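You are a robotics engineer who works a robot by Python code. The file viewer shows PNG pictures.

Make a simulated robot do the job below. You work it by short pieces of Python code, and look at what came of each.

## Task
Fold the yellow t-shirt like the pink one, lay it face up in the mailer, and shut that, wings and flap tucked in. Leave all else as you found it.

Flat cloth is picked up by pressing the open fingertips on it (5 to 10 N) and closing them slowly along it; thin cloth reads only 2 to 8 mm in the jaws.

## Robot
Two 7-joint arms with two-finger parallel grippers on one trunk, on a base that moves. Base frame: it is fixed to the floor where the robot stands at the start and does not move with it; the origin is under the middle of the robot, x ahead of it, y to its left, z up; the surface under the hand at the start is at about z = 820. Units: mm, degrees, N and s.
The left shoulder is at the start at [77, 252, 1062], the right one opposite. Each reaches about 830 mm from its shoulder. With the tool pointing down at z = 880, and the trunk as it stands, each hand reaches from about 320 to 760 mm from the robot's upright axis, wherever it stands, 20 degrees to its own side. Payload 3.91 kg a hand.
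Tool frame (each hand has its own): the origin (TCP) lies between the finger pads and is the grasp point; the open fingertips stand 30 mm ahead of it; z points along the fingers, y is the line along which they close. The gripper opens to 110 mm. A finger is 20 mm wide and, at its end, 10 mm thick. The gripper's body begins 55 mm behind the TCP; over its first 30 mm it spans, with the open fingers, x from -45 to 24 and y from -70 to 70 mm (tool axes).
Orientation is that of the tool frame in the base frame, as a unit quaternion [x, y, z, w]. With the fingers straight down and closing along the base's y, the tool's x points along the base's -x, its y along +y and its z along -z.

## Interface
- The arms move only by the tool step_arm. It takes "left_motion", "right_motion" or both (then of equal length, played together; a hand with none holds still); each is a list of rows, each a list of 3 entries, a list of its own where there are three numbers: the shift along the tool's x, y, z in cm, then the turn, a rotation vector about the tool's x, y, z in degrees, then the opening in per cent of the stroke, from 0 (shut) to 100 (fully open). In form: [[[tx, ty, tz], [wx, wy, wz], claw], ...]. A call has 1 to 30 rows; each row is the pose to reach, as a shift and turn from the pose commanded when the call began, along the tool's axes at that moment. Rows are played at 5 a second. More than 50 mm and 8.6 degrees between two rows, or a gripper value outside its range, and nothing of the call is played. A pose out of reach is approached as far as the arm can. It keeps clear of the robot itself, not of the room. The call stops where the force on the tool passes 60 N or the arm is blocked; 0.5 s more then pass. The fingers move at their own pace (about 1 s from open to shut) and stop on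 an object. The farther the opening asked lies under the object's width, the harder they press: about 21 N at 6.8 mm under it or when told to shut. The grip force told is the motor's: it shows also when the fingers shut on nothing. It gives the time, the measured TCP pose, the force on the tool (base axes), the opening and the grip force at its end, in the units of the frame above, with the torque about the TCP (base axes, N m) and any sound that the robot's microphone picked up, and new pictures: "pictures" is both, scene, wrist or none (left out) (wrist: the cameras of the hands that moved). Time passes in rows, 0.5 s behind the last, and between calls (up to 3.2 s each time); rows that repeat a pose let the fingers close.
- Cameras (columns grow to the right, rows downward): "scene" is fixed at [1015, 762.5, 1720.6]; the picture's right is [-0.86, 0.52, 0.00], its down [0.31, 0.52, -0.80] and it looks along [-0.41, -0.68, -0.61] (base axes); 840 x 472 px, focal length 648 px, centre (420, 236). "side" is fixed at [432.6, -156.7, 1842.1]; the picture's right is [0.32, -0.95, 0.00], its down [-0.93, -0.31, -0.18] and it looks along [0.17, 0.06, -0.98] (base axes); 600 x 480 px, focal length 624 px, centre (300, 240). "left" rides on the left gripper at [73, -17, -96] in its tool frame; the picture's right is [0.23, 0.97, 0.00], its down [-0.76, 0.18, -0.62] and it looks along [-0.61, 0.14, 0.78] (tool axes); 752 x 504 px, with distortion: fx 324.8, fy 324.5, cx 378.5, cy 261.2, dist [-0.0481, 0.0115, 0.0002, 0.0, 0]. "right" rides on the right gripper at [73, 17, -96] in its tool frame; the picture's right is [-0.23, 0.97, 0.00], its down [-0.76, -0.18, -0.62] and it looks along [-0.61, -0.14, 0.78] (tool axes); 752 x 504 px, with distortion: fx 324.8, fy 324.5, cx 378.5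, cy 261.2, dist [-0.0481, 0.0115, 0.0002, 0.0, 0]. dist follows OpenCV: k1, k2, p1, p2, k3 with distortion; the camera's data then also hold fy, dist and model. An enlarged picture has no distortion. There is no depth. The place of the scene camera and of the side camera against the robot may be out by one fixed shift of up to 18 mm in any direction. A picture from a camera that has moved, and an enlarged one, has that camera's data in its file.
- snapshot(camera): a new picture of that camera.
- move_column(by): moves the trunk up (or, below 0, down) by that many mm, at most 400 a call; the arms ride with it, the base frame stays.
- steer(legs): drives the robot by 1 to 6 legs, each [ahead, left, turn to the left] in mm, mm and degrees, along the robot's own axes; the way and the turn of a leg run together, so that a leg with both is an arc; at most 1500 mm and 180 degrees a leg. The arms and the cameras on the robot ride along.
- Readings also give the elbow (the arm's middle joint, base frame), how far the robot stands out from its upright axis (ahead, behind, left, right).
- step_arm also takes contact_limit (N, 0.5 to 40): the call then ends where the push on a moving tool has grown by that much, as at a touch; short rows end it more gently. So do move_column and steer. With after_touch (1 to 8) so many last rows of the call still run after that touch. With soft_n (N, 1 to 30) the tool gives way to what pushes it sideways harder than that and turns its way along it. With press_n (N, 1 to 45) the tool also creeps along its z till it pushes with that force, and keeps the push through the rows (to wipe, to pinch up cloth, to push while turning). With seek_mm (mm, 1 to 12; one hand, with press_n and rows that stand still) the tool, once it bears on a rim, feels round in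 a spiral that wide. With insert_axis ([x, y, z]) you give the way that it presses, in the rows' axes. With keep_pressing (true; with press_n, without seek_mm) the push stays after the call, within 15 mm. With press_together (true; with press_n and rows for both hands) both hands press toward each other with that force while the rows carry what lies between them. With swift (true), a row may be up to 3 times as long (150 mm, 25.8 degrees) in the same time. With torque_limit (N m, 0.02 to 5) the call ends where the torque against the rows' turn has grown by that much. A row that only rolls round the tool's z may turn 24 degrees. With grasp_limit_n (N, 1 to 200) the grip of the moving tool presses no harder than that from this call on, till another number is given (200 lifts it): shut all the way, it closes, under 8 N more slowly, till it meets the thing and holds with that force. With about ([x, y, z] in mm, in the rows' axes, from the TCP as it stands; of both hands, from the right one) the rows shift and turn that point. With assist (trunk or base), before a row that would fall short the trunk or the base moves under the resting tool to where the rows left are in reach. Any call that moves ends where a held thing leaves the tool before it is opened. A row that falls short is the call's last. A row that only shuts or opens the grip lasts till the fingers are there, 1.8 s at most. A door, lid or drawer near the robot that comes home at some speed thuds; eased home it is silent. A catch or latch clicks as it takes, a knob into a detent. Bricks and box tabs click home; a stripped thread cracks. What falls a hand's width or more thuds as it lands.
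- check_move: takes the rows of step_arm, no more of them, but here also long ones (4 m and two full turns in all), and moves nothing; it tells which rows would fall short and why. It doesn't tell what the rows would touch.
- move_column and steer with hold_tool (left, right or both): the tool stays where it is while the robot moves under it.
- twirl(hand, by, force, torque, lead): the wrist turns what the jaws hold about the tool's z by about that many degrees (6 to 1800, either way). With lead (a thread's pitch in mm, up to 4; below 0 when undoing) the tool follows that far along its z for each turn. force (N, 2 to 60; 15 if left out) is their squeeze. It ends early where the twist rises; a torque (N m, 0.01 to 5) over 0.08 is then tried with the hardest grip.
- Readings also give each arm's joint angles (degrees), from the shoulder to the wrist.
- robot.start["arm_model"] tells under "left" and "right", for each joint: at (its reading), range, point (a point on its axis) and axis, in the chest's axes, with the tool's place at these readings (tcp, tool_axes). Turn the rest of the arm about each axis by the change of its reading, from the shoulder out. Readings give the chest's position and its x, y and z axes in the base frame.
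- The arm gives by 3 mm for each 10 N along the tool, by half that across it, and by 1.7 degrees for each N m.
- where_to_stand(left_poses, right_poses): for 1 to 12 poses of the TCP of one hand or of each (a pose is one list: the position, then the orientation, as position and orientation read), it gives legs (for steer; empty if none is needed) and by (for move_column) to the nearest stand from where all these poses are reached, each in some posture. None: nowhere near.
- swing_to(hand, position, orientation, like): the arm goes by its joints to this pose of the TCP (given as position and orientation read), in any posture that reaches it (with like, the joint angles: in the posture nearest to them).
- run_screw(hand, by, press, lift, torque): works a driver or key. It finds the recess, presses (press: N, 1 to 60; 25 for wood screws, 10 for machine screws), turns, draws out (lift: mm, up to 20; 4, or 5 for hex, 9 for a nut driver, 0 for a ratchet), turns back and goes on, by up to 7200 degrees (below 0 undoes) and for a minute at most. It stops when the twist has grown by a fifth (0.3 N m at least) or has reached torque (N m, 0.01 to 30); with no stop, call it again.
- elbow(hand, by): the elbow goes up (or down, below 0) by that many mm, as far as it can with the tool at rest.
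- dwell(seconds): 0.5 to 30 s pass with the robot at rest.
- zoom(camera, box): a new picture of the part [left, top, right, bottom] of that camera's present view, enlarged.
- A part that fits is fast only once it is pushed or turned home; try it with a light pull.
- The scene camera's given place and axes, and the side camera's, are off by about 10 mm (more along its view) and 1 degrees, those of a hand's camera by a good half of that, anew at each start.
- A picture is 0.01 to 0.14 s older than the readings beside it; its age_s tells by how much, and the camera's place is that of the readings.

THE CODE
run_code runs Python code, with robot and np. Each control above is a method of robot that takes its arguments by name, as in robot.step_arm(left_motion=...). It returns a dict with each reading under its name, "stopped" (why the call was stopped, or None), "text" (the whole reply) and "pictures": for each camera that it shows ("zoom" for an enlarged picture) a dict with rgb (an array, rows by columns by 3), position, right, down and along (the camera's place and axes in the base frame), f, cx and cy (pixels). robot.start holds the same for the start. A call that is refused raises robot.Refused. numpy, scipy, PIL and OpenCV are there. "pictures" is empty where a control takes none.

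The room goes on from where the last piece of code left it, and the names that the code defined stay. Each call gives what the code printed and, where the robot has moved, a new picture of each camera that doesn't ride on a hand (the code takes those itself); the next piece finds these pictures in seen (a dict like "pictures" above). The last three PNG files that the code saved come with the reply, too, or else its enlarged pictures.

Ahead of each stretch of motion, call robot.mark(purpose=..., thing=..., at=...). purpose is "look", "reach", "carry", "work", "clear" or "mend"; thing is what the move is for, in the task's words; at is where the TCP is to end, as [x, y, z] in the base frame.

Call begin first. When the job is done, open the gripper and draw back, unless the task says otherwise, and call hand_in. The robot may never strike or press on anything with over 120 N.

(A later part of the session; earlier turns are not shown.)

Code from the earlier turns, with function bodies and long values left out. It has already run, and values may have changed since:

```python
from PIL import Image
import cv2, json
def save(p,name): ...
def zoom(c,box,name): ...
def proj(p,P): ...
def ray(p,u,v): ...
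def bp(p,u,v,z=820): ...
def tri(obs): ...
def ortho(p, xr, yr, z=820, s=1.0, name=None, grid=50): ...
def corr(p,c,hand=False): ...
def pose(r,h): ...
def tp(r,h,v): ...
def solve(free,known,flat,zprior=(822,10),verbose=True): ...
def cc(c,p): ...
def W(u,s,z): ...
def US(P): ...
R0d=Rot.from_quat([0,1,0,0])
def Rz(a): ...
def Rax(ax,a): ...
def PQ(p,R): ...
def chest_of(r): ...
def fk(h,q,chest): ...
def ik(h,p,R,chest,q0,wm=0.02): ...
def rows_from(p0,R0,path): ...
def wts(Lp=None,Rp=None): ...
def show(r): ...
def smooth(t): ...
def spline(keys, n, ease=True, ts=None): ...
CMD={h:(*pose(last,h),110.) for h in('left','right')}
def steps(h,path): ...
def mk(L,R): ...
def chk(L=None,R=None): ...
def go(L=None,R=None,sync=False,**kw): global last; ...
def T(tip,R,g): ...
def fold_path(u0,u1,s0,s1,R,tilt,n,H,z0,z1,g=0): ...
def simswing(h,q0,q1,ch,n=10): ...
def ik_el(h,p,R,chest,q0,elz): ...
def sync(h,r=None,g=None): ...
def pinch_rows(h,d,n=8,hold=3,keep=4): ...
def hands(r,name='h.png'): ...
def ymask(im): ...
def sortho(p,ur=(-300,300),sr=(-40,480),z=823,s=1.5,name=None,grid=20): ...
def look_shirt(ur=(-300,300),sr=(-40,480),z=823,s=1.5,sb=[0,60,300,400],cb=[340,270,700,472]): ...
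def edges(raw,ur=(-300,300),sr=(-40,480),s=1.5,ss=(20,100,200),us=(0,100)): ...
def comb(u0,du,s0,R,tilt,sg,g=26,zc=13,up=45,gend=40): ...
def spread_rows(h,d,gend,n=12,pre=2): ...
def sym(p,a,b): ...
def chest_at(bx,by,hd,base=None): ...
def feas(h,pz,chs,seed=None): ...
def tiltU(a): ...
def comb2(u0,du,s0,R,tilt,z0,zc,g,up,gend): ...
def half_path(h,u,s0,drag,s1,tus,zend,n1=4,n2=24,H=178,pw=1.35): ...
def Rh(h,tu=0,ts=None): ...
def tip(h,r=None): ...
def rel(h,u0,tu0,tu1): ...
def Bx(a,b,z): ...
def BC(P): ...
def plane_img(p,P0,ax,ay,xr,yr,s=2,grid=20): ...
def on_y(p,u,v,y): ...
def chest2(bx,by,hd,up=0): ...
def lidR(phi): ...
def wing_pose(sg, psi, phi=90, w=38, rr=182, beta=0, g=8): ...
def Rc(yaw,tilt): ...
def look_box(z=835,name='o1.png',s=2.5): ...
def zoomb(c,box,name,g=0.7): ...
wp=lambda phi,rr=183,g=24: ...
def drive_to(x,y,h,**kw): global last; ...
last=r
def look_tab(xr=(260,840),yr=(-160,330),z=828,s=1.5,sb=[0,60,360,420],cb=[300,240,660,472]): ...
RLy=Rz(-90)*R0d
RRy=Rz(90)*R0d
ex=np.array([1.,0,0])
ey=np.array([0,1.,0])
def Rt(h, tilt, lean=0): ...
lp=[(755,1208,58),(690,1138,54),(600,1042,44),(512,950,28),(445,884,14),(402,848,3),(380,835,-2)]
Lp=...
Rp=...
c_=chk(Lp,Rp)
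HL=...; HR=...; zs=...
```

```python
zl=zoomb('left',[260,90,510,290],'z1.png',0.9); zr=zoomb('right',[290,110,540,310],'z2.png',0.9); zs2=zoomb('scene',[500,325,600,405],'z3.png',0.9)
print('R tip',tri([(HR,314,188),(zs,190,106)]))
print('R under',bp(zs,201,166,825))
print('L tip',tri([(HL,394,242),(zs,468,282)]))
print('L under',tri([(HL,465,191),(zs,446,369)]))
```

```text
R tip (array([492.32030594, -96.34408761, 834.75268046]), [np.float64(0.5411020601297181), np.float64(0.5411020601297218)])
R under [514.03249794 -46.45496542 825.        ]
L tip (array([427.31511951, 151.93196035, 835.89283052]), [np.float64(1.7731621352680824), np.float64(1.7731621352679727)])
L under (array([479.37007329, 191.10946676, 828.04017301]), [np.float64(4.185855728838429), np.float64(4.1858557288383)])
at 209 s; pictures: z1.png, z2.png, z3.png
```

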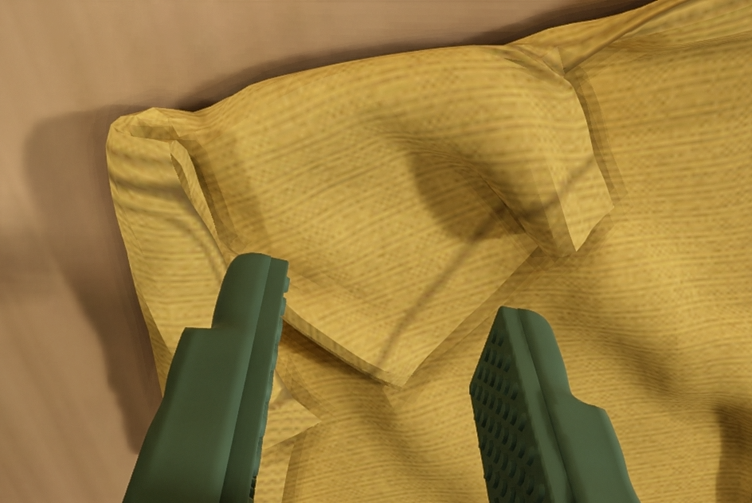

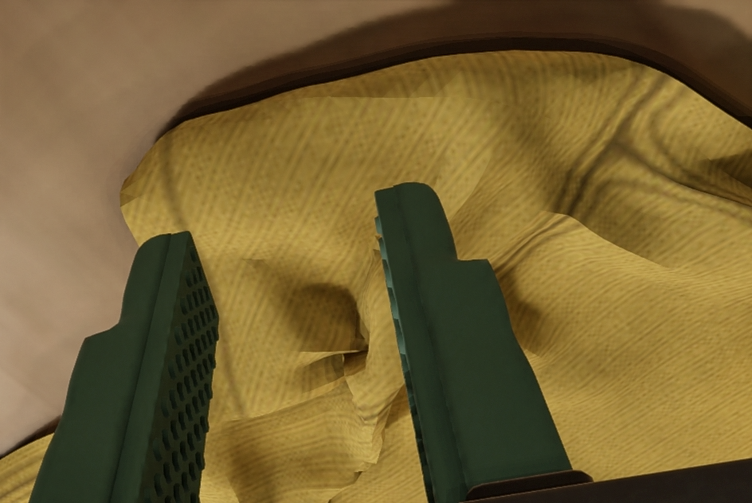

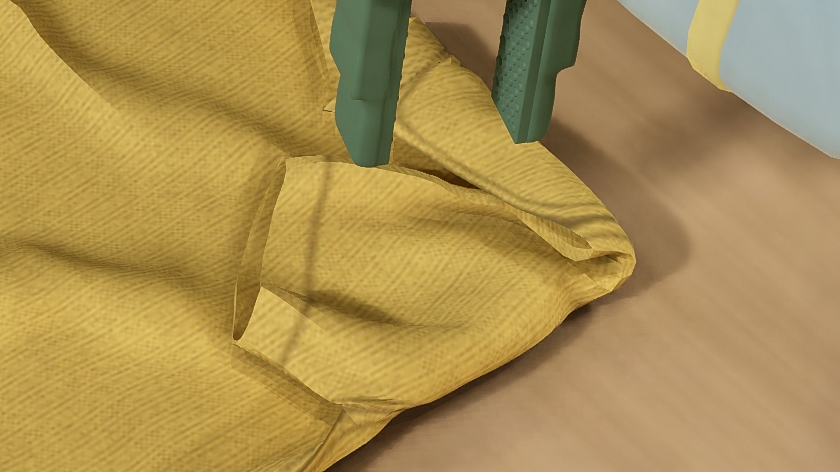

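```python
a,b=look_tab(xr=(280,800),yr=(-170,340),z=826,s=1.5)
pl=cc('left',robot.snapshot(camera='left')['pictures']['left']); pr=cc('right',robot.snapshot(camera='right')['pictures']['right'])
Image.fromarray(np.hstack([pl['rgb'],pr['rgb']])).save('h.png')
Image.fromarray(b['rgb']).save('sc.png')
show(last)
```

```text
left [429.1 213.  934.1] [ 0.819  0.574 -0.001 -0.002] F [-0.8, 0.6, -0.7] T [0.02, 0.0, 0.02] w 39.4 g 0.1 q [ 96.  42. -80. 136.  79. -98. -18.] el [ 413.  519. 1085.]
right [448.9 -82.3 924. ] [-0.538  0.843 -0.002 -0.005] F [0.3, 0.5, -0.2] T [-0.01, -0.01, -0.03] w 32.0 g 0.2 q [ 97.  42. -82. 132.  78. -96.  23.] el [ 414. -383. 1086.]
t 208.6 stopped None base [103.3, 64.5, 0.2] chest [138.7, 67.2, 1172.7] [0.9132, 0.0008, -0.4074] trunk [-425.0, 89.0] out [410.0, 280.0, 520.0, 521.0]
  | left joints allow a turn about the tool's z of: [150.0, -190.0] / right joints allow a turn about the tool's z of: [150.0, -190.0]
at 209 s; pictures: o1.png, h.png, sc.png
```

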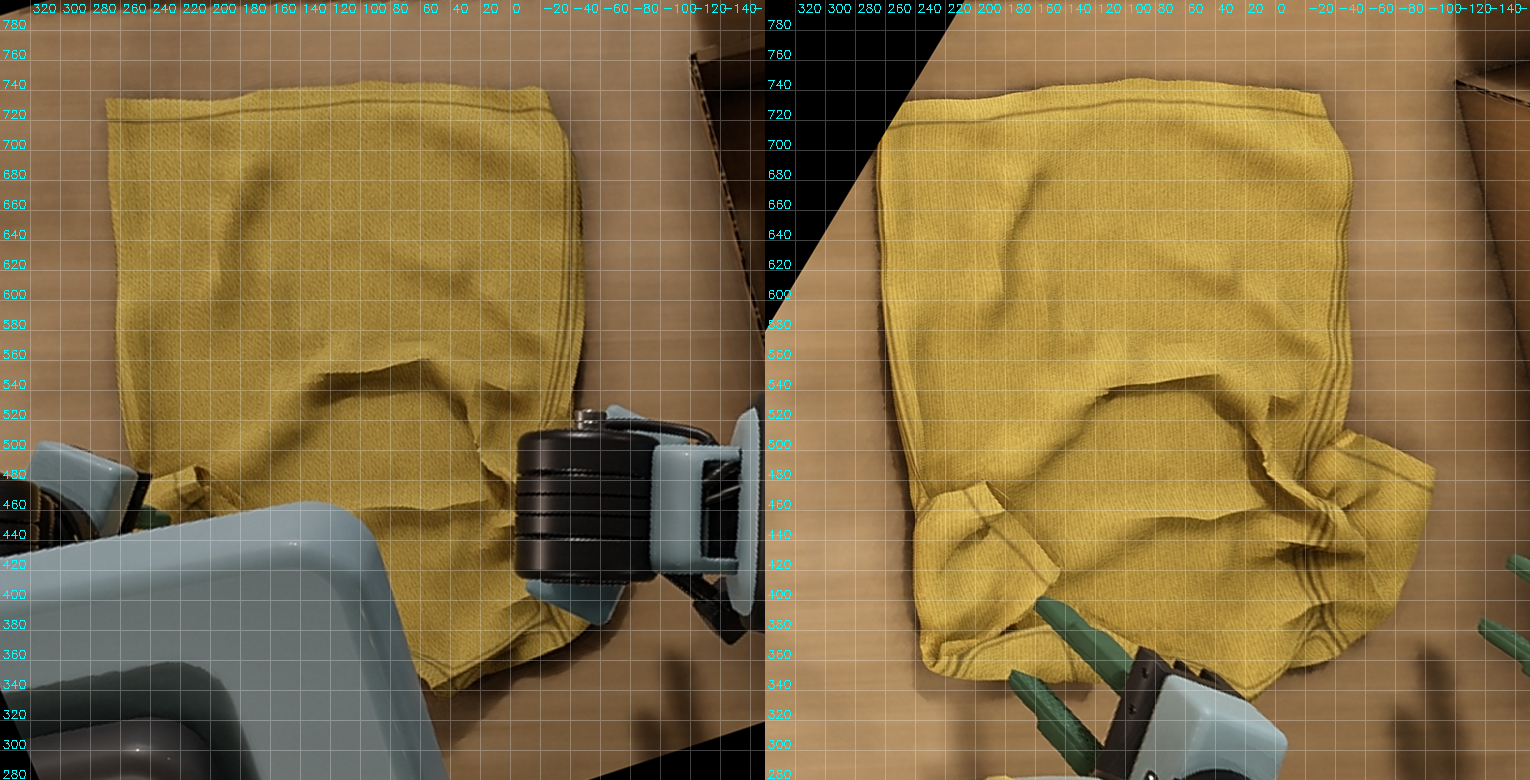

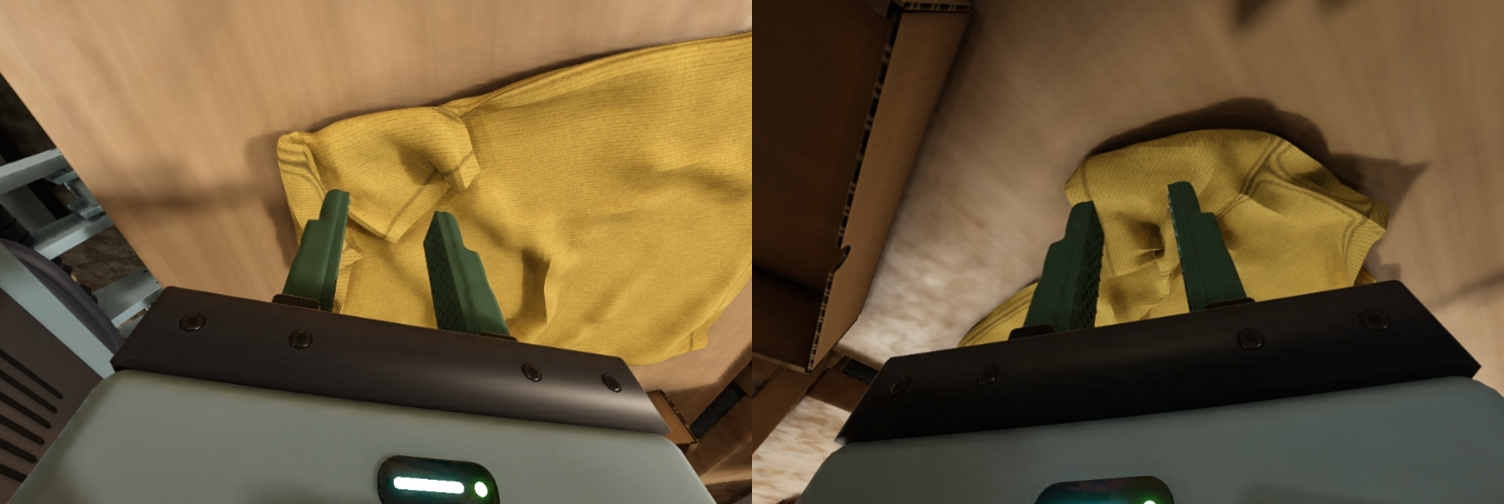

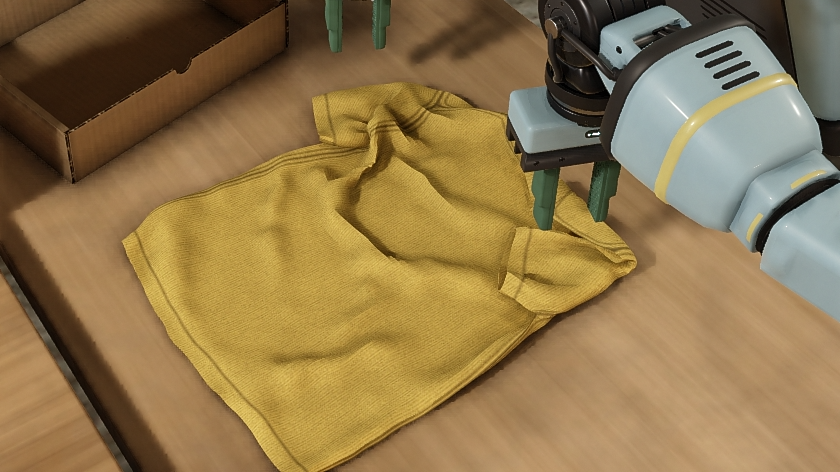

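```python
zl=zoomb('left',[250,80,550,281],'z1.png',0.9)
zr=zoomb('right',[280,90,660,345],'z2.png',0.9)
zs=zoomb('scene',[490,330,630,409],'z3.png',0.9)
```

```text
at 209 s; pictures: z1.png, z2.png, z3.png
```

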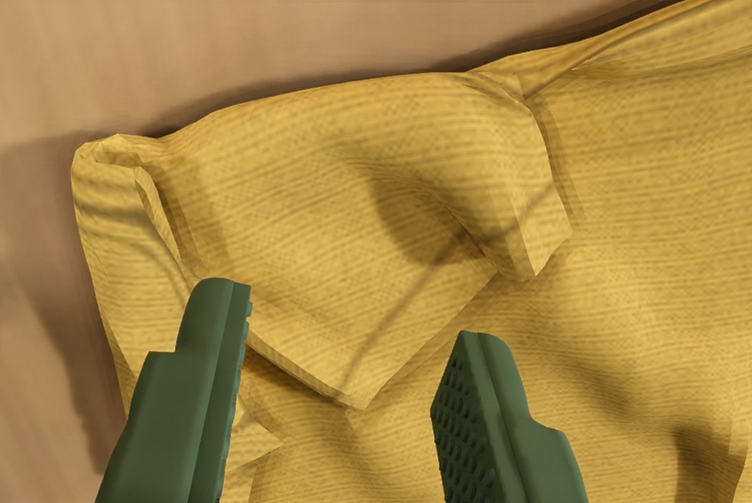

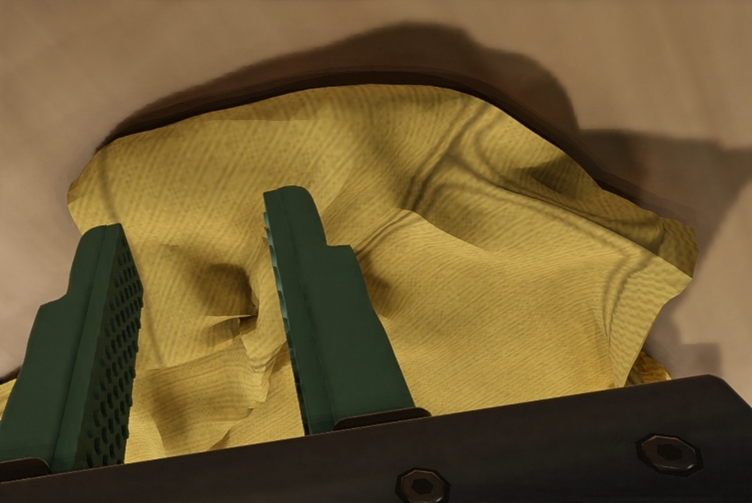

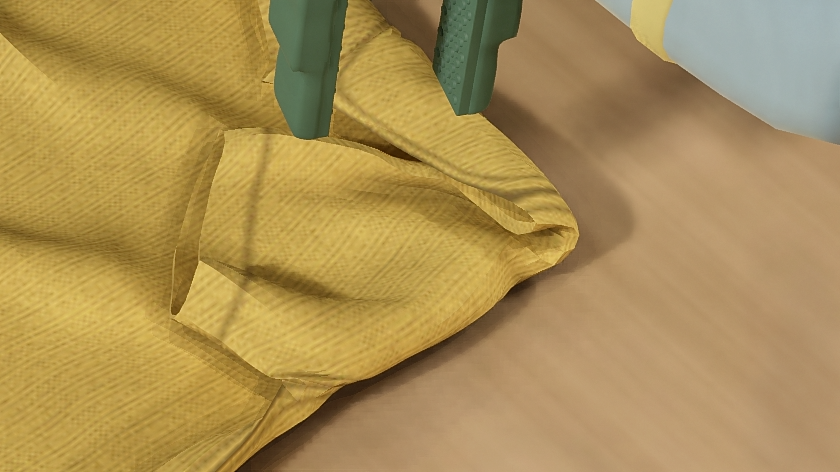

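```python
for nm,o in dict(tip=[(zl,360,408),(zs,222,131)],ridge=[(zl,530,278),(zs,200,262)],under=[(zl,571,235),(zs,173,317)],seamtop=[(zl,338,396),(zs,268,134)],armpit=[(zl,524,100),(zs,283,383)],shoulder=[(zl,77,148),(zs,578,238)],neck=[(zl,283,438),(zs,345,100)]).items():
    X,e=tri(o); print(nm,X.round(1),np.round(e,1))
zs2=zoomb('scene',[395,270,535,349],'z3.png',0.9)
ims=[ortho(zl,(330,520),(110,280),833,4,grid=20),ortho(zs,(330,520),(110,280),833,4,grid=20)]
Image.fromarray(np.hstack(ims)).save('o1.png')
ims=[ortho(zr,(320,540),(-130,60),826,3.5,grid=20),ortho(zs2,(320,540),(-130,60),826,3.5,grid=20)]
Image.fromarray(np.hstack(ims)).save('o2.png')
```

```text
tip [427.5 151.  834.5] [1.6 1.6]
ridge [474.8 197.9 849.7] [0.8 0.8]
under [487.4 203.  838.2] [0.9 0.9]
seamtop [421.9 164.  843.8] [0.3 0.3]
armpit [474.4 237.7 837. ] [0.8 0.8]
shoulder [365.8 240.7 838.8] [0.3 0.3]
neck [409.  177.1 870.9] [5. 5.]
at 209 s; pictures: z3.png, o1.png, o2.png
```

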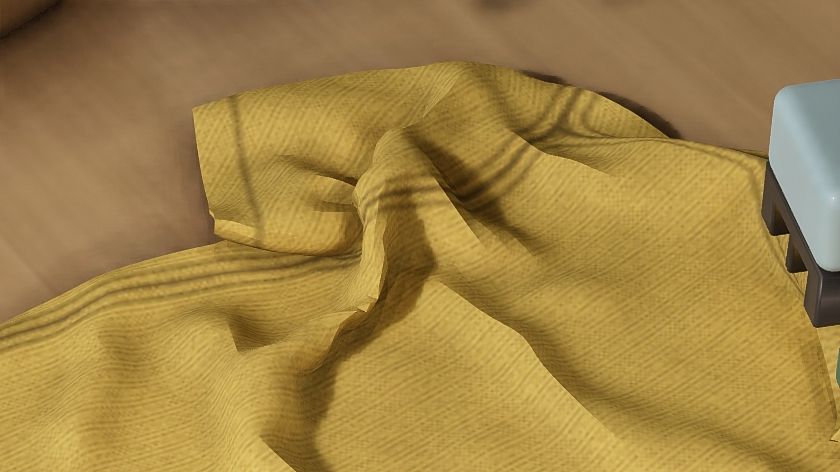

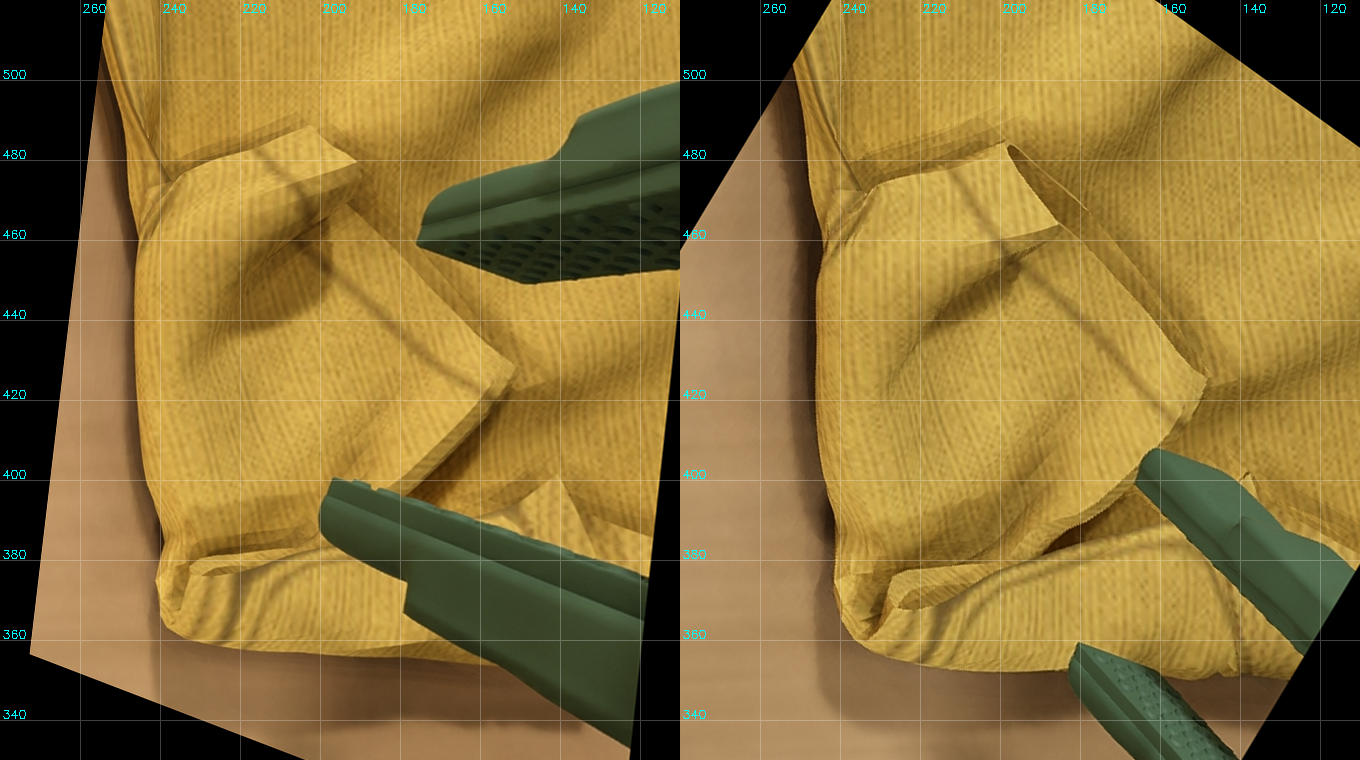

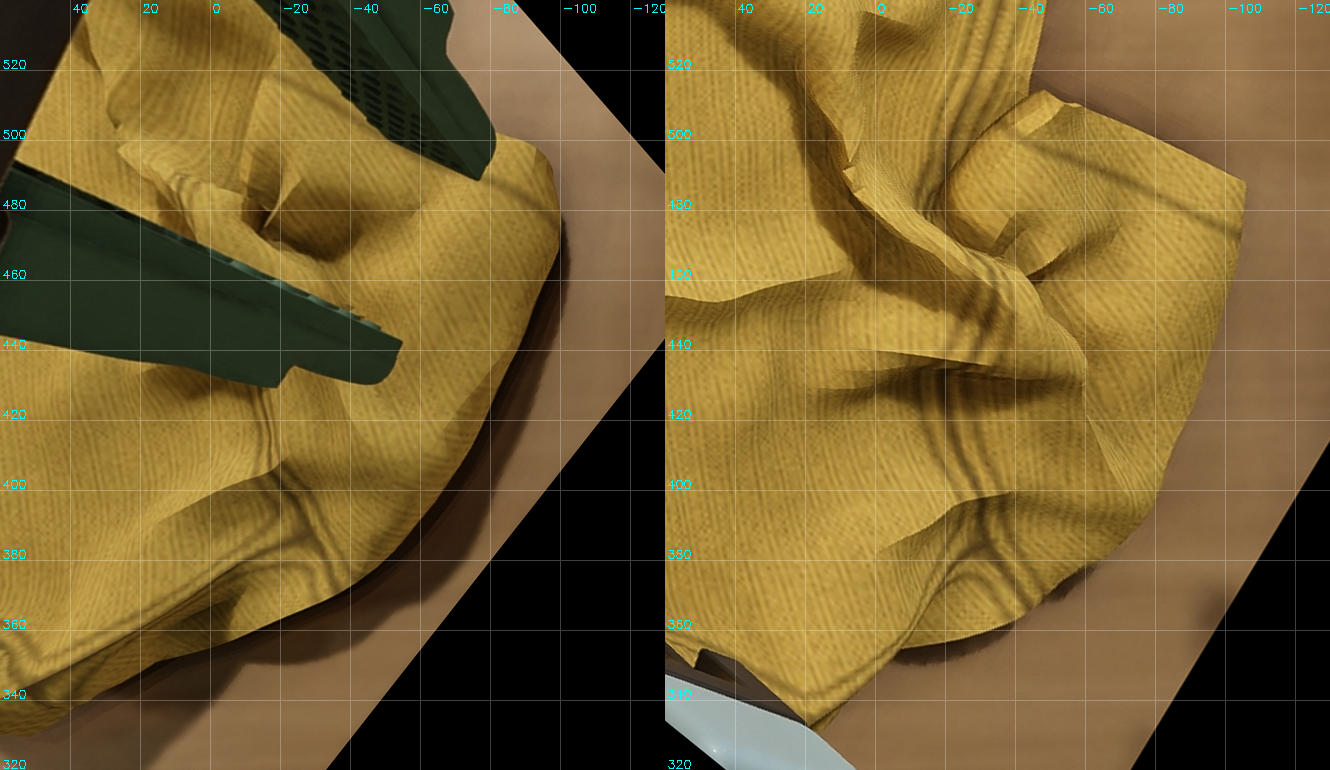

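```python
def gray(p): return cv2.cvtColor(p['rgb'],cv2.COLOR_RGB2GRAY).astype('f4')
def patch(p,G,x,y,z,h=7,s=4,off=(0,0)):
    xs=np.arange(x+h,x-h,-1/s)+off[0]; ys=np.arange(y+h,y-h,-1/s)+off[1]
    Y,X=np.meshgrid(ys,xs); P=np.stack([X,Y,np.full_like(X,z)],-1); uv,_=proj(p,P)
    return cv2.remap(G,uv[...,0].astype('f4'),uv[...,1].astype('f4'),cv2.INTER_LINEAR)
zl2=zoomb('left',[300,160,430,247],'z1.png',0.9)
zs3=zoomb('scene',[480,310,620,389],'z3.png',0.9)
def hp(im): return cv2.GaussianBlur(im,(0,0),1.0)-cv2.GaussianBlur(im,(0,0),5)
Ga,Gb=gray(zl),gray(zs3)
for (x,y) in [(445,145),(455,155),(470,170),(500,190),(412,140),(425,170),(435,178),(415,185),(405,205),(430,200),(370,190),(370,165),(520,200)]:
    best=[]
    for z in np.arange(820,852,1.0):
        A=hp(patch(zl,Ga,x,y,z,7)); B=hp(patch(zs3,Gb,x,y,z,11))
        m=cv2.matchTemplate(B,A[4:-4,4:-4],cv2.TM_CCOEFF_NORMED); i,j=np.unravel_index(m.argmax(),m.shape)
        c=(m.shape[0]-1)/2; best.append((m.max(),z,-(i-c)/4,-(j-c)/4))
    best.sort(reverse=True); print((x,y),[tuple(np.round(b,2)) for b in best[:3]])
```

```text
(445, 145) [(np.float64(0.41), np.float64(820.0), np.float64(-4.25), np.float64(-2.75)), (np.float64(0.39), np.float64(821.0), np.float64(-3.5), np.float64(-2.75)), (np.float64(0.38), np.float64(822.0), np.float64(-3.0), np.float64(-2.75))]
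(455, 155) [(np.float64(0.22), np.float64(842.0), np.float64(-3.5), np.float64(3.0)), (np.float64(0.22), np.float64(821.0), np.float64(-0.25), np.float64(-2.5)), (np.float64(0.21), np.float64(822.0), np.float64(0.5), np.float64(-2.5))]
(470, 170) [(np.float64(0.25), np.float64(836.0), np.float64(4.0), np.float64(4.0)), (np.float64(0.23), np.float64(835.0), np.float64(4.5), np.float64(1.75)), (np.float64(0.22), np.float64(826.0), np.float64(-3.0), np.float64(-2.25))]
(500, 190) [(np.float64(0.61), np.float64(834.0), np.float64(-0.0), np.float64(5.0)), (np.float64(0.59), np.float64(832.0), np.float64(4.5), np.float64(-2.0)), (np.float64(0.59), np.float64(831.0), np.float64(3.5), np.float64(-2.25))]
(412, 140) [(np.float64(0.89), np.float64(831.0), np.float64(2.0), np.float64(-3.0)), (np.float64(0.88), np.float64(830.0), np.float64(1.5), np.float64(-3.0)), (np.float64(0.87), np.float64(827.0), np.float64(-0.25), np.float64(-2.75))]
(425, 170) [(np.float64(0.61), np.float64(824.0), np.float64(-5.0), np.float64(-2.75)), (np.float64(0.6), np.float64(828.0), np.float64(-4.75), np.float64(-3.0)), (np.float64(0.6), np.float64(829.0), np.float64(-4.5), np.float64(-3.0))]
(435, 178) [(np.float64(0.98), np.float64(823.0), np.float64(-5.0), np.float64(-3.0)), (np.float64(0.98), np.float64(824.0), np.float64(-4.5), np.float64(-3.0)), (np.float64(0.97), np.float64(826.0), np.float64(-3.0), np.float64(-2.75))]
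(415, 185) [(np.float64(0.87), np.float64(824.0), np.float64(-5.0), np.float64(-3.0)), (np.float64(0.86), np.float64(826.0), np.float64(-3.75), np.float64(-2.75)), (np.float64(0.84), np.float64(828.0), np.float64(-2.5), np.float64(-2.5))]
(405, 205) [(np.float64(0.92), np.float64(827.0), np.float64(-4.5), np.float64(-3.0)), (np.float64(0.92), np.float64(826.0), np.float64(-5.0), np.float64(-3.25)), (np.float64(0.91), np.float64(828.0), np.float64(-4.0), np.float64(-2.75))]
(430, 200) [(np.float64(0.98), np.float64(827.0), np.float64(-2.5), np.float64(-2.5)), (np.float64(0.98), np.float64(823.0), np.float64(-5.0), np.float64(-3.25)), (np.float64(0.97), np.float64(824.0), np.float64(-4.25), np.float64(-3.0))]
(370, 190) [(np.float64(0.81), np.float64(834.0), np.float64(-4.5), np.float64(-2.75)), (np.float64(0.81), np.float64(833.0), np.float64(-5.0), np.float64(-3.0)), (np.float64(0.72), np.float64(832.0), np.float64(-5.0), np.float64(-3.0))]
(370, 165) [(np.float64(0.49), np.float64(851.0), np.float64(-0.0), np.float64(2.25)), (np.float64(0.48), np.float64(850.0), np.float64(-0.25), np.float64(2.25)), (np.float64(0.48), np.float64(849.0), np.float64(-0.75), np.float64(2.0))]
(520, 200) [(np.float64(0.25), np.float64(849.0), np.float64(5.0), np.float64(-4.5)), (np.float64(0.25), np.float64(851.0), np.float64(5.0), np.float64(-4.25)), (np.float64(0.25), np.float64(850.0), np.float64(4.25), np.float64(-4.25))]
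at 209 s; pictures: z1.png, z3.png
```

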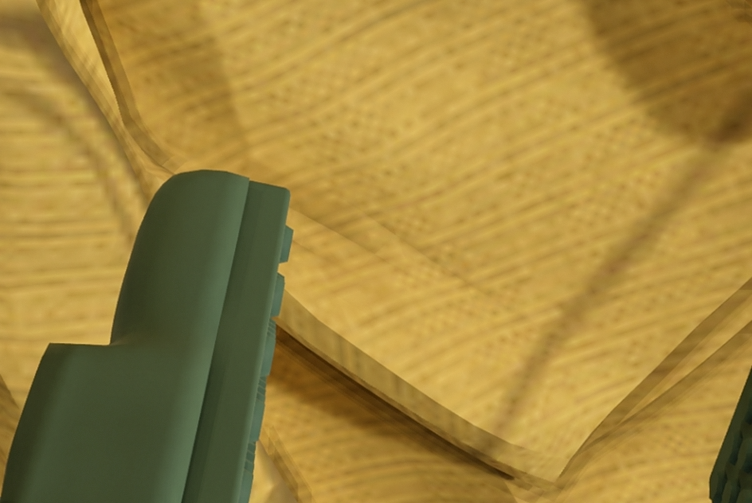

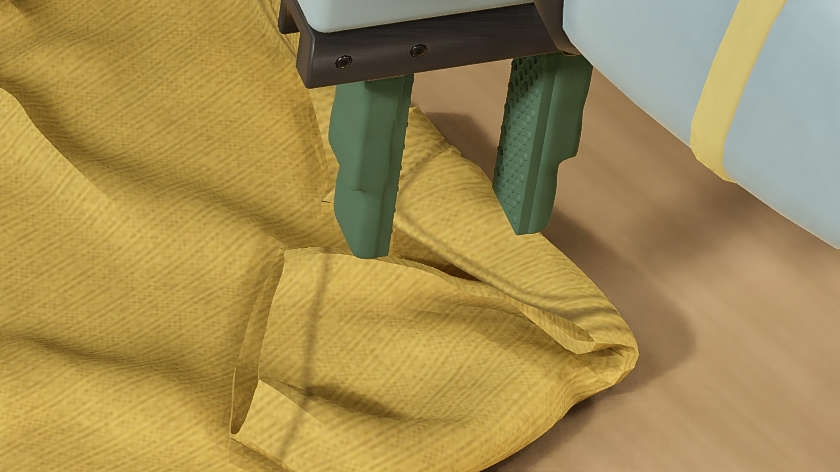

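```python
RLs=Rz(-90)*R0d; RRs=Rz(40)*R0d
tl=np.array([429,162,840.]); tr=np.array([485.8,-82.5,834.])
L=spline([CMD['left'],T(tl+[0,6,30],Rz(-94)*R0d,46),T(tl,RLs,48)],6)
R=spline([CMD['right'],T(tr+[-5,0,26],Rz(45)*R0d,38),T(tr,RRs,38)],6)
print(steps('left',L),steps('right',R))
robot.mark(purpose='reach',thing='yellow t-shirt (both cuffs)',at=[429,162,856])
r=go(L,R,pictures='wrist')
pl=cc('left',r['pictures']['left']); pr=cc('right',r['pictures']['right'])
zl=zoomb('left',[250,130,520,311],'z1.png',0.9); zr=zoomb('right',[250,130,520,311],'z2.png',0.9)
def fing(im,h,xr,yr,s,r=None):
    r=r or last; w=r[h+'_width']
    for sg in(-1,1):
        pts=[tp(r,h,[a,sg*(w/2+b),30]) for a,b in((-10,0),(10,0),(10,10),(-10,10))]
        q=np.array([[(yr[1]-p[1])*s,(xr[1]-p[0])*s] for p in pts]).round().astype('i4'); cv2.polylines(im,[q],True,(255,0,0),1)
    return im
i1=fing(ortho(pl,(370,490),(110,230),829,5,grid=20),'left',(370,490),(110,230),5); i2=fing(ortho(pr,(420,540),(-140,-20),826,5,grid=20),'right',(420,540),(-140,-20),5)
Image.fromarray(np.hstack([i1,i2])).save('o1.png')
```

```text
(np.float64(17.629297107118603), np.float64(4.367194363447335)) (np.float64(17.85781686412294), np.float64(5.0925925925926085))
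left [427.2 161.6 869.9] [0.708 0.706 0.    0.   ] F [-1.0, -0.7, -0.7] T [-0.01, 0.0, -0.02] w 47.7 g 0.1 q [ 88.  32. -85. 129.  67. -97.   5.] el [ 428.  467. 1037.]
right [485.8 -84.5 862.4] [-0.342  0.94   0.    -0.003] F [0.5, 0.3, -0.2] T [0.0, -0.03, 0.0] w 38.1 g 0.1 q [ 90.  41. -84. 122.  70. -91.  40.] el [ 405. -382. 1059.]
t 210.7 stopped None base [103.3, 64.5, 0.2] chest [138.3, 66.5, 1171.8] [0.9127, 0.0008, -0.4086] trunk [-425.0, 89.0] out [440.0, 280.0, 465.0, 516.0]
  | left joints allow a turn about the tool's z of: [180.0, -170.0] / right joints allow a turn about the tool's z of: [140.0, -220.0]
  err left [-1.8 -0.4 -0.1] 0.2
  err right [ 0.  -2.  -1.6] 0.3
at 211 s; pictures: scene, side, z1.png, z2.png, o1.png
```

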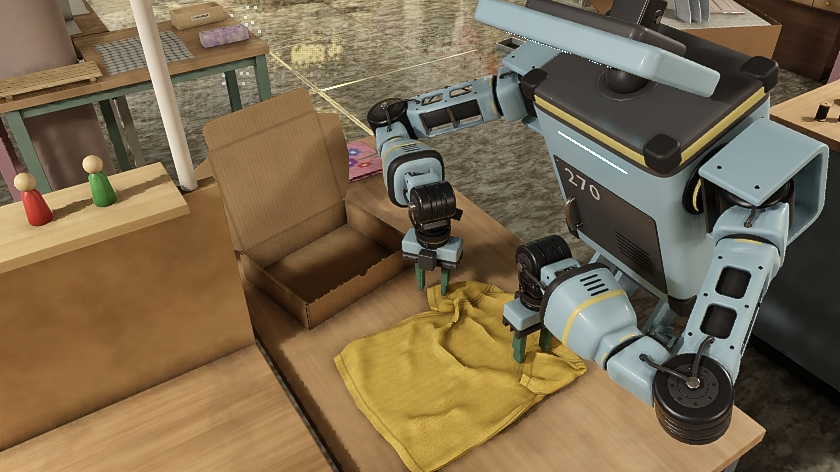

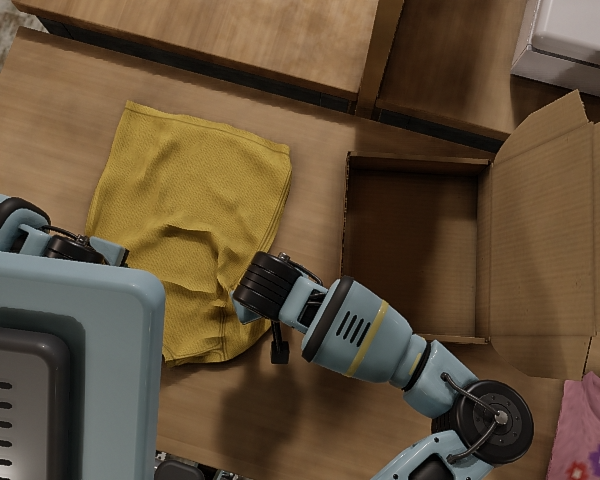

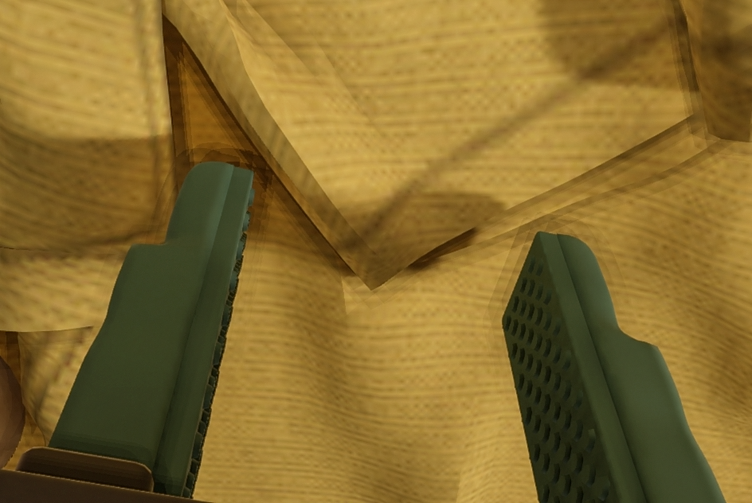

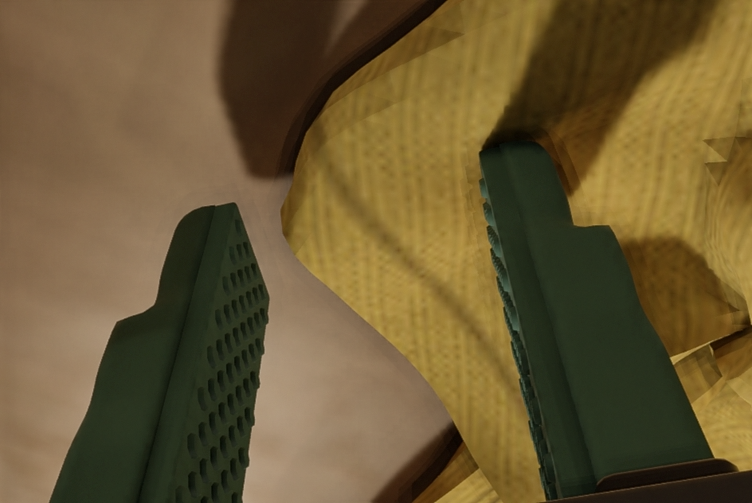

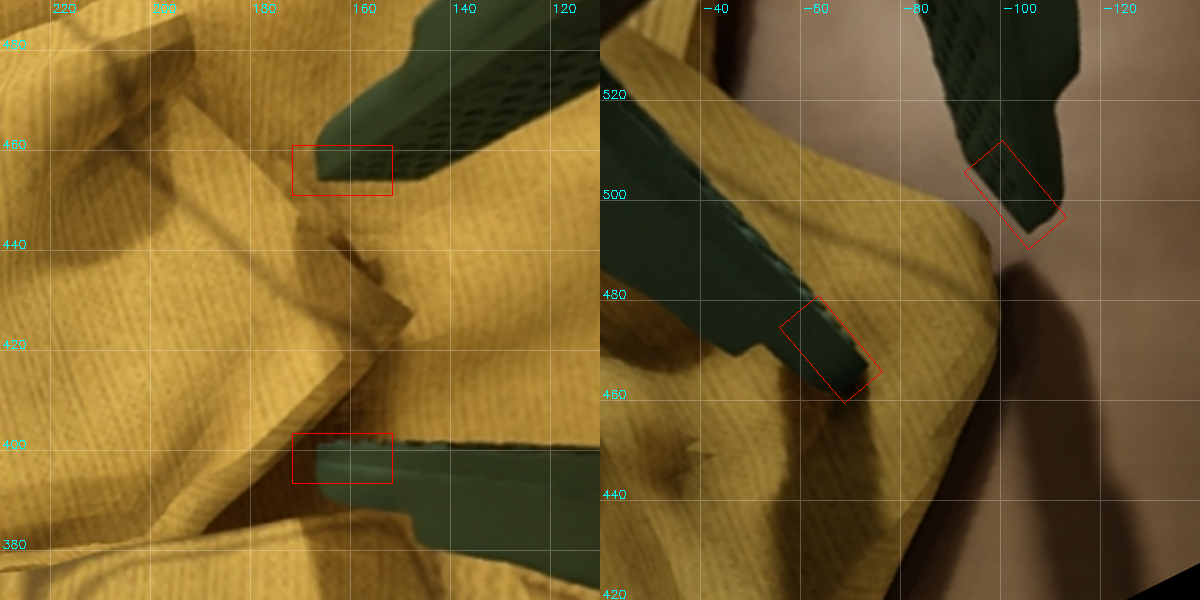

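```python
robot.mark(purpose='reach',thing='yellow t-shirt (left cuff)',at=[429,165,856])
tl=np.array([429,165,826.])
L=[T(tl+[0,-1,7],RLs,48),T(tl+[0,0,2],RLs,48),T(tl,RLs,48)]+[T(tl,RLs,g) for g in (42,35,28,21,14,7,0,0,0)]
r=go(L,None,pictures='none')
robot.mark(purpose='reach',thing='yellow t-shirt (right cuff)',at=[474,-69,852])
p,Rm,g=CMD['right']
r=go(None,[(p+[0,1,-4],Rm,g)]*6,press_n=7,sync=True); sync('right')
d=np.array([np.cos(np.radians(130)),np.sin(np.radians(130)),0])
r=go(None,pinch_rows('right',d),press_n=7,sync=True); sync('right')
zl=zoomb('left',[250,130,520,311],'z1.png',0.9); zr=zoomb('right',[250,130,520,311],'z2.png',0.9)
zs=zoomb('scene',[400,260,600,400],'z3.png',0.9)
```

```text
left [428.3 165.6 855.9] [ 0.707  0.707  0.001 -0.003] F [-0.4, -0.6, -0.2] T [-0.02, -0.02, 0.0] w 3.7 g 20.5 q [ 87.  32. -86. 128.  65. -96.   4.] el [ 421.  472. 1029.]
right [485.7 -84.4 862.6] [-0.343  0.939 -0.001 -0.004] F [0.4, 0.8, 0.0] T [-0.03, 0.02, 0.0] w 38.1 g 0.0 q [ 90.  41. -84. 122.  70. -91.  40.] el [ 405. -382. 1059.]
t 219.8 stopped None base [103.3, 64.5, 0.2] chest [138.2, 66.6, 1171.8] [0.9127, 0.0008, -0.4086] trunk [-425.0, 89.0] out [440.0, 280.0, 467.0, 516.0]
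  | left joints allow a turn about the tool's z of: [180.0, -180.0]
  err left [-0.7  0.6 -0.1] 0.4
left [428.1 165.6 855.8] [ 0.707  0.707  0.002 -0.002] F [0.2, 0.5, 0.8] T [-0.04, -0.04, -0.03] w 3.7 g 21.0 q [ 87.  32. -86. 128.  65. -96.   4.] el [ 421.  472. 1029.]
right [485.9 -83.5 852.4] [-0.343  0.939  0.001 -0.003] F [0.3, -0.7, 6.1] T [0.05, 0.14, 0.06] w 38.1 g 0.0 q [ 89.  41. -85. 122.  69. -90.  40.] el [ 407. -382. 1053.]
t 221.2 stopped None base [103.3, 64.5, 0.1] chest [137.9, 66.6, 1171.9] [0.9129, 0.0008, -0.4083] trunk [-425.0, 89.0] out [440.0, 280.0, 467.0, 514.0]
  | right joints allow a turn about the tool's z of: [140.0, -220.0]
  err right [ 0.1 -2.  -7.6] 0.4
left [428.2 165.6 856. ] [ 0.707  0.707  0.002 -0.002] F [-0.6, 0.4, 0.5] T [0.0, -0.04, 0.0] w 3.7 g 21.1 q [ 87.  32. -86. 128.  65. -96.   4.] el [ 421.  472. 1029.]
right [474.8 -71.4 851.6] [-0.345  0.939 -0.003 -0.002] F [2.8, 0.0, 7.3] T [-0.04, -0.02, 0.01] w 4.1 g 6.9 q [ 89.  39. -85. 123.  68. -92.  42.] el [ 412. -371. 1046.]
t 228.4 stopped None base [103.3, 64.5, 0.2] chest [138.1, 66.6, 1171.8] [0.9128, 0.0008, -0.4084] trunk [-425.0, 89.0] out [429.0, 280.0, 467.0, 503.0]
  | right joints allow a turn about the tool's z of: [140.0, -220.0]
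  err right [-0.2 -0.9  1. ] 0.5
at 228 s; pictures: scene, side, z1.png, z2.png, z3.png
```

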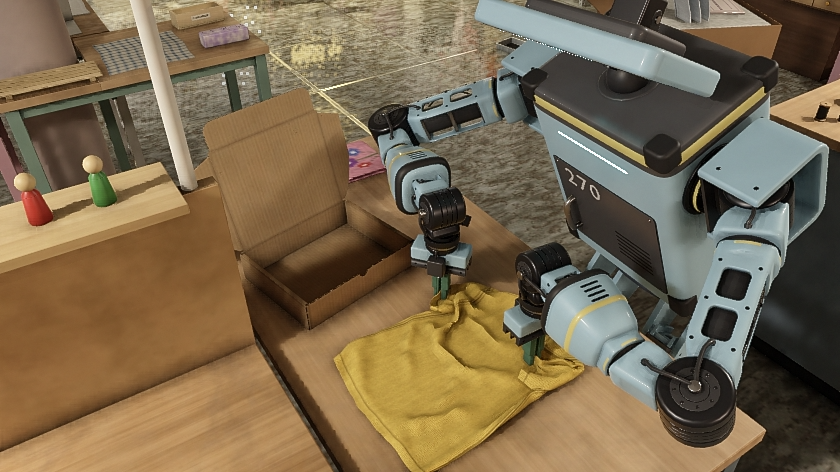

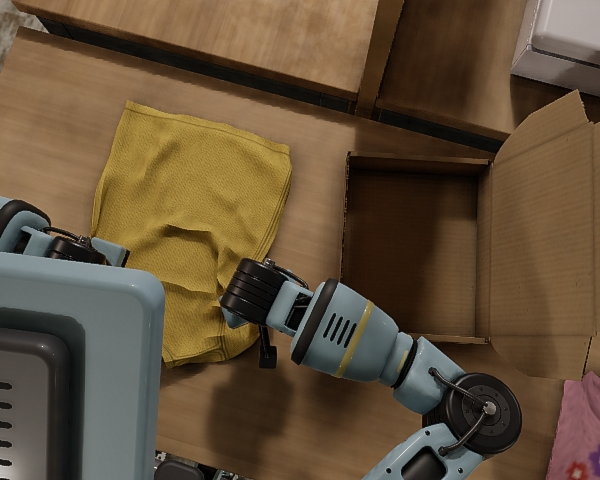

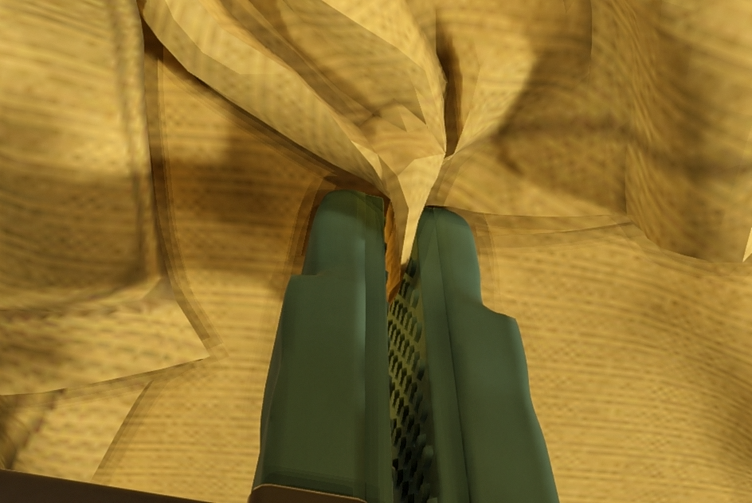

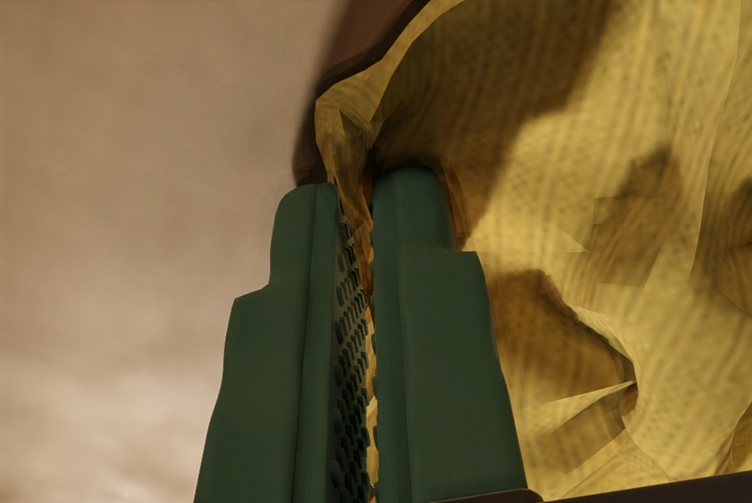

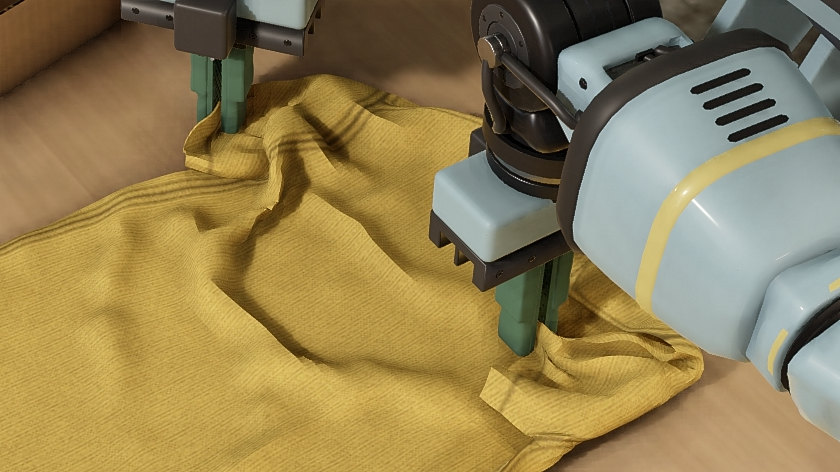

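```python
def RL_(lean): return Rax(ex,-lean)*RLs
L=spline([CMD['left'],T([427,176,868],RL_(4),0),T([420,232,905],RL_(16),0),T([411,300,892],RL_(28),0),T([407,338,858],RL_(35),0)],14)
R=spline([CMD['right'],T([470,-76,846],Rz(36)*R0d,0),T([440,-100,858],Rz(18)*R0d,0),T([407,-116,852],Rz(0)*R0d,0)],14)
print(steps('left',L),steps('right',R))
c=chk(L,R)
if 'every row' in c['text']:
    robot.mark(purpose='mend',thing='yellow t-shirt (spread the sleeves)',at=[407,355,883])
    r=go(L,R,pictures='wrist'); hands(r)
    a,b=look_tab(xr=(280,800),yr=(-170,380),z=826,s=1.4,cb=[340,230,720,472])
```

```text
(np.float64(23.524101779956823), np.float64(3.589786738200456)) (np.float64(12.959523853504002), np.float64(3.6344157020590684))
CHK every row is in reach
left [405.2 354.8 882.5] [ 0.675  0.675 -0.211  0.212] F [-0.4, -1.2, 0.5] T [-0.05, -0.05, 0.0] w 3.7 g 21.2 q [ 71.  89. -73. 132. 102. -49. -60.] el [ 185.  651. 1146.]
right [ 406.3 -116.   882.2] [0.    1.    0.    0.001] F [-0.4, 1.8, -0.6] T [0.06, -0.01, 0.01] w 3.7 g 6.1 q [ 84.  50. -80. 141.  68. -96.  88.] el [ 365. -419. 1054.]
t 231.7 stopped None base [103.3, 64.5, 0.2] chest [138.2, 66.5, 1171.9] [0.9128, 0.0008, -0.4084] trunk [-425.0, 89.0] out [362.0, 280.0, 652.0, 557.0]
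  | left joints allow a turn about the tool's z of: [110.0, -230.0] / right joints allow a turn about the tool's z of: [90.0, -270.0]
  err left [-1.8 -0.4 -0.1] 0.2
  err right [-0.7  0.   0.2] 0.1
at 232 s; pictures: scene, side, h.png, o1.png
```

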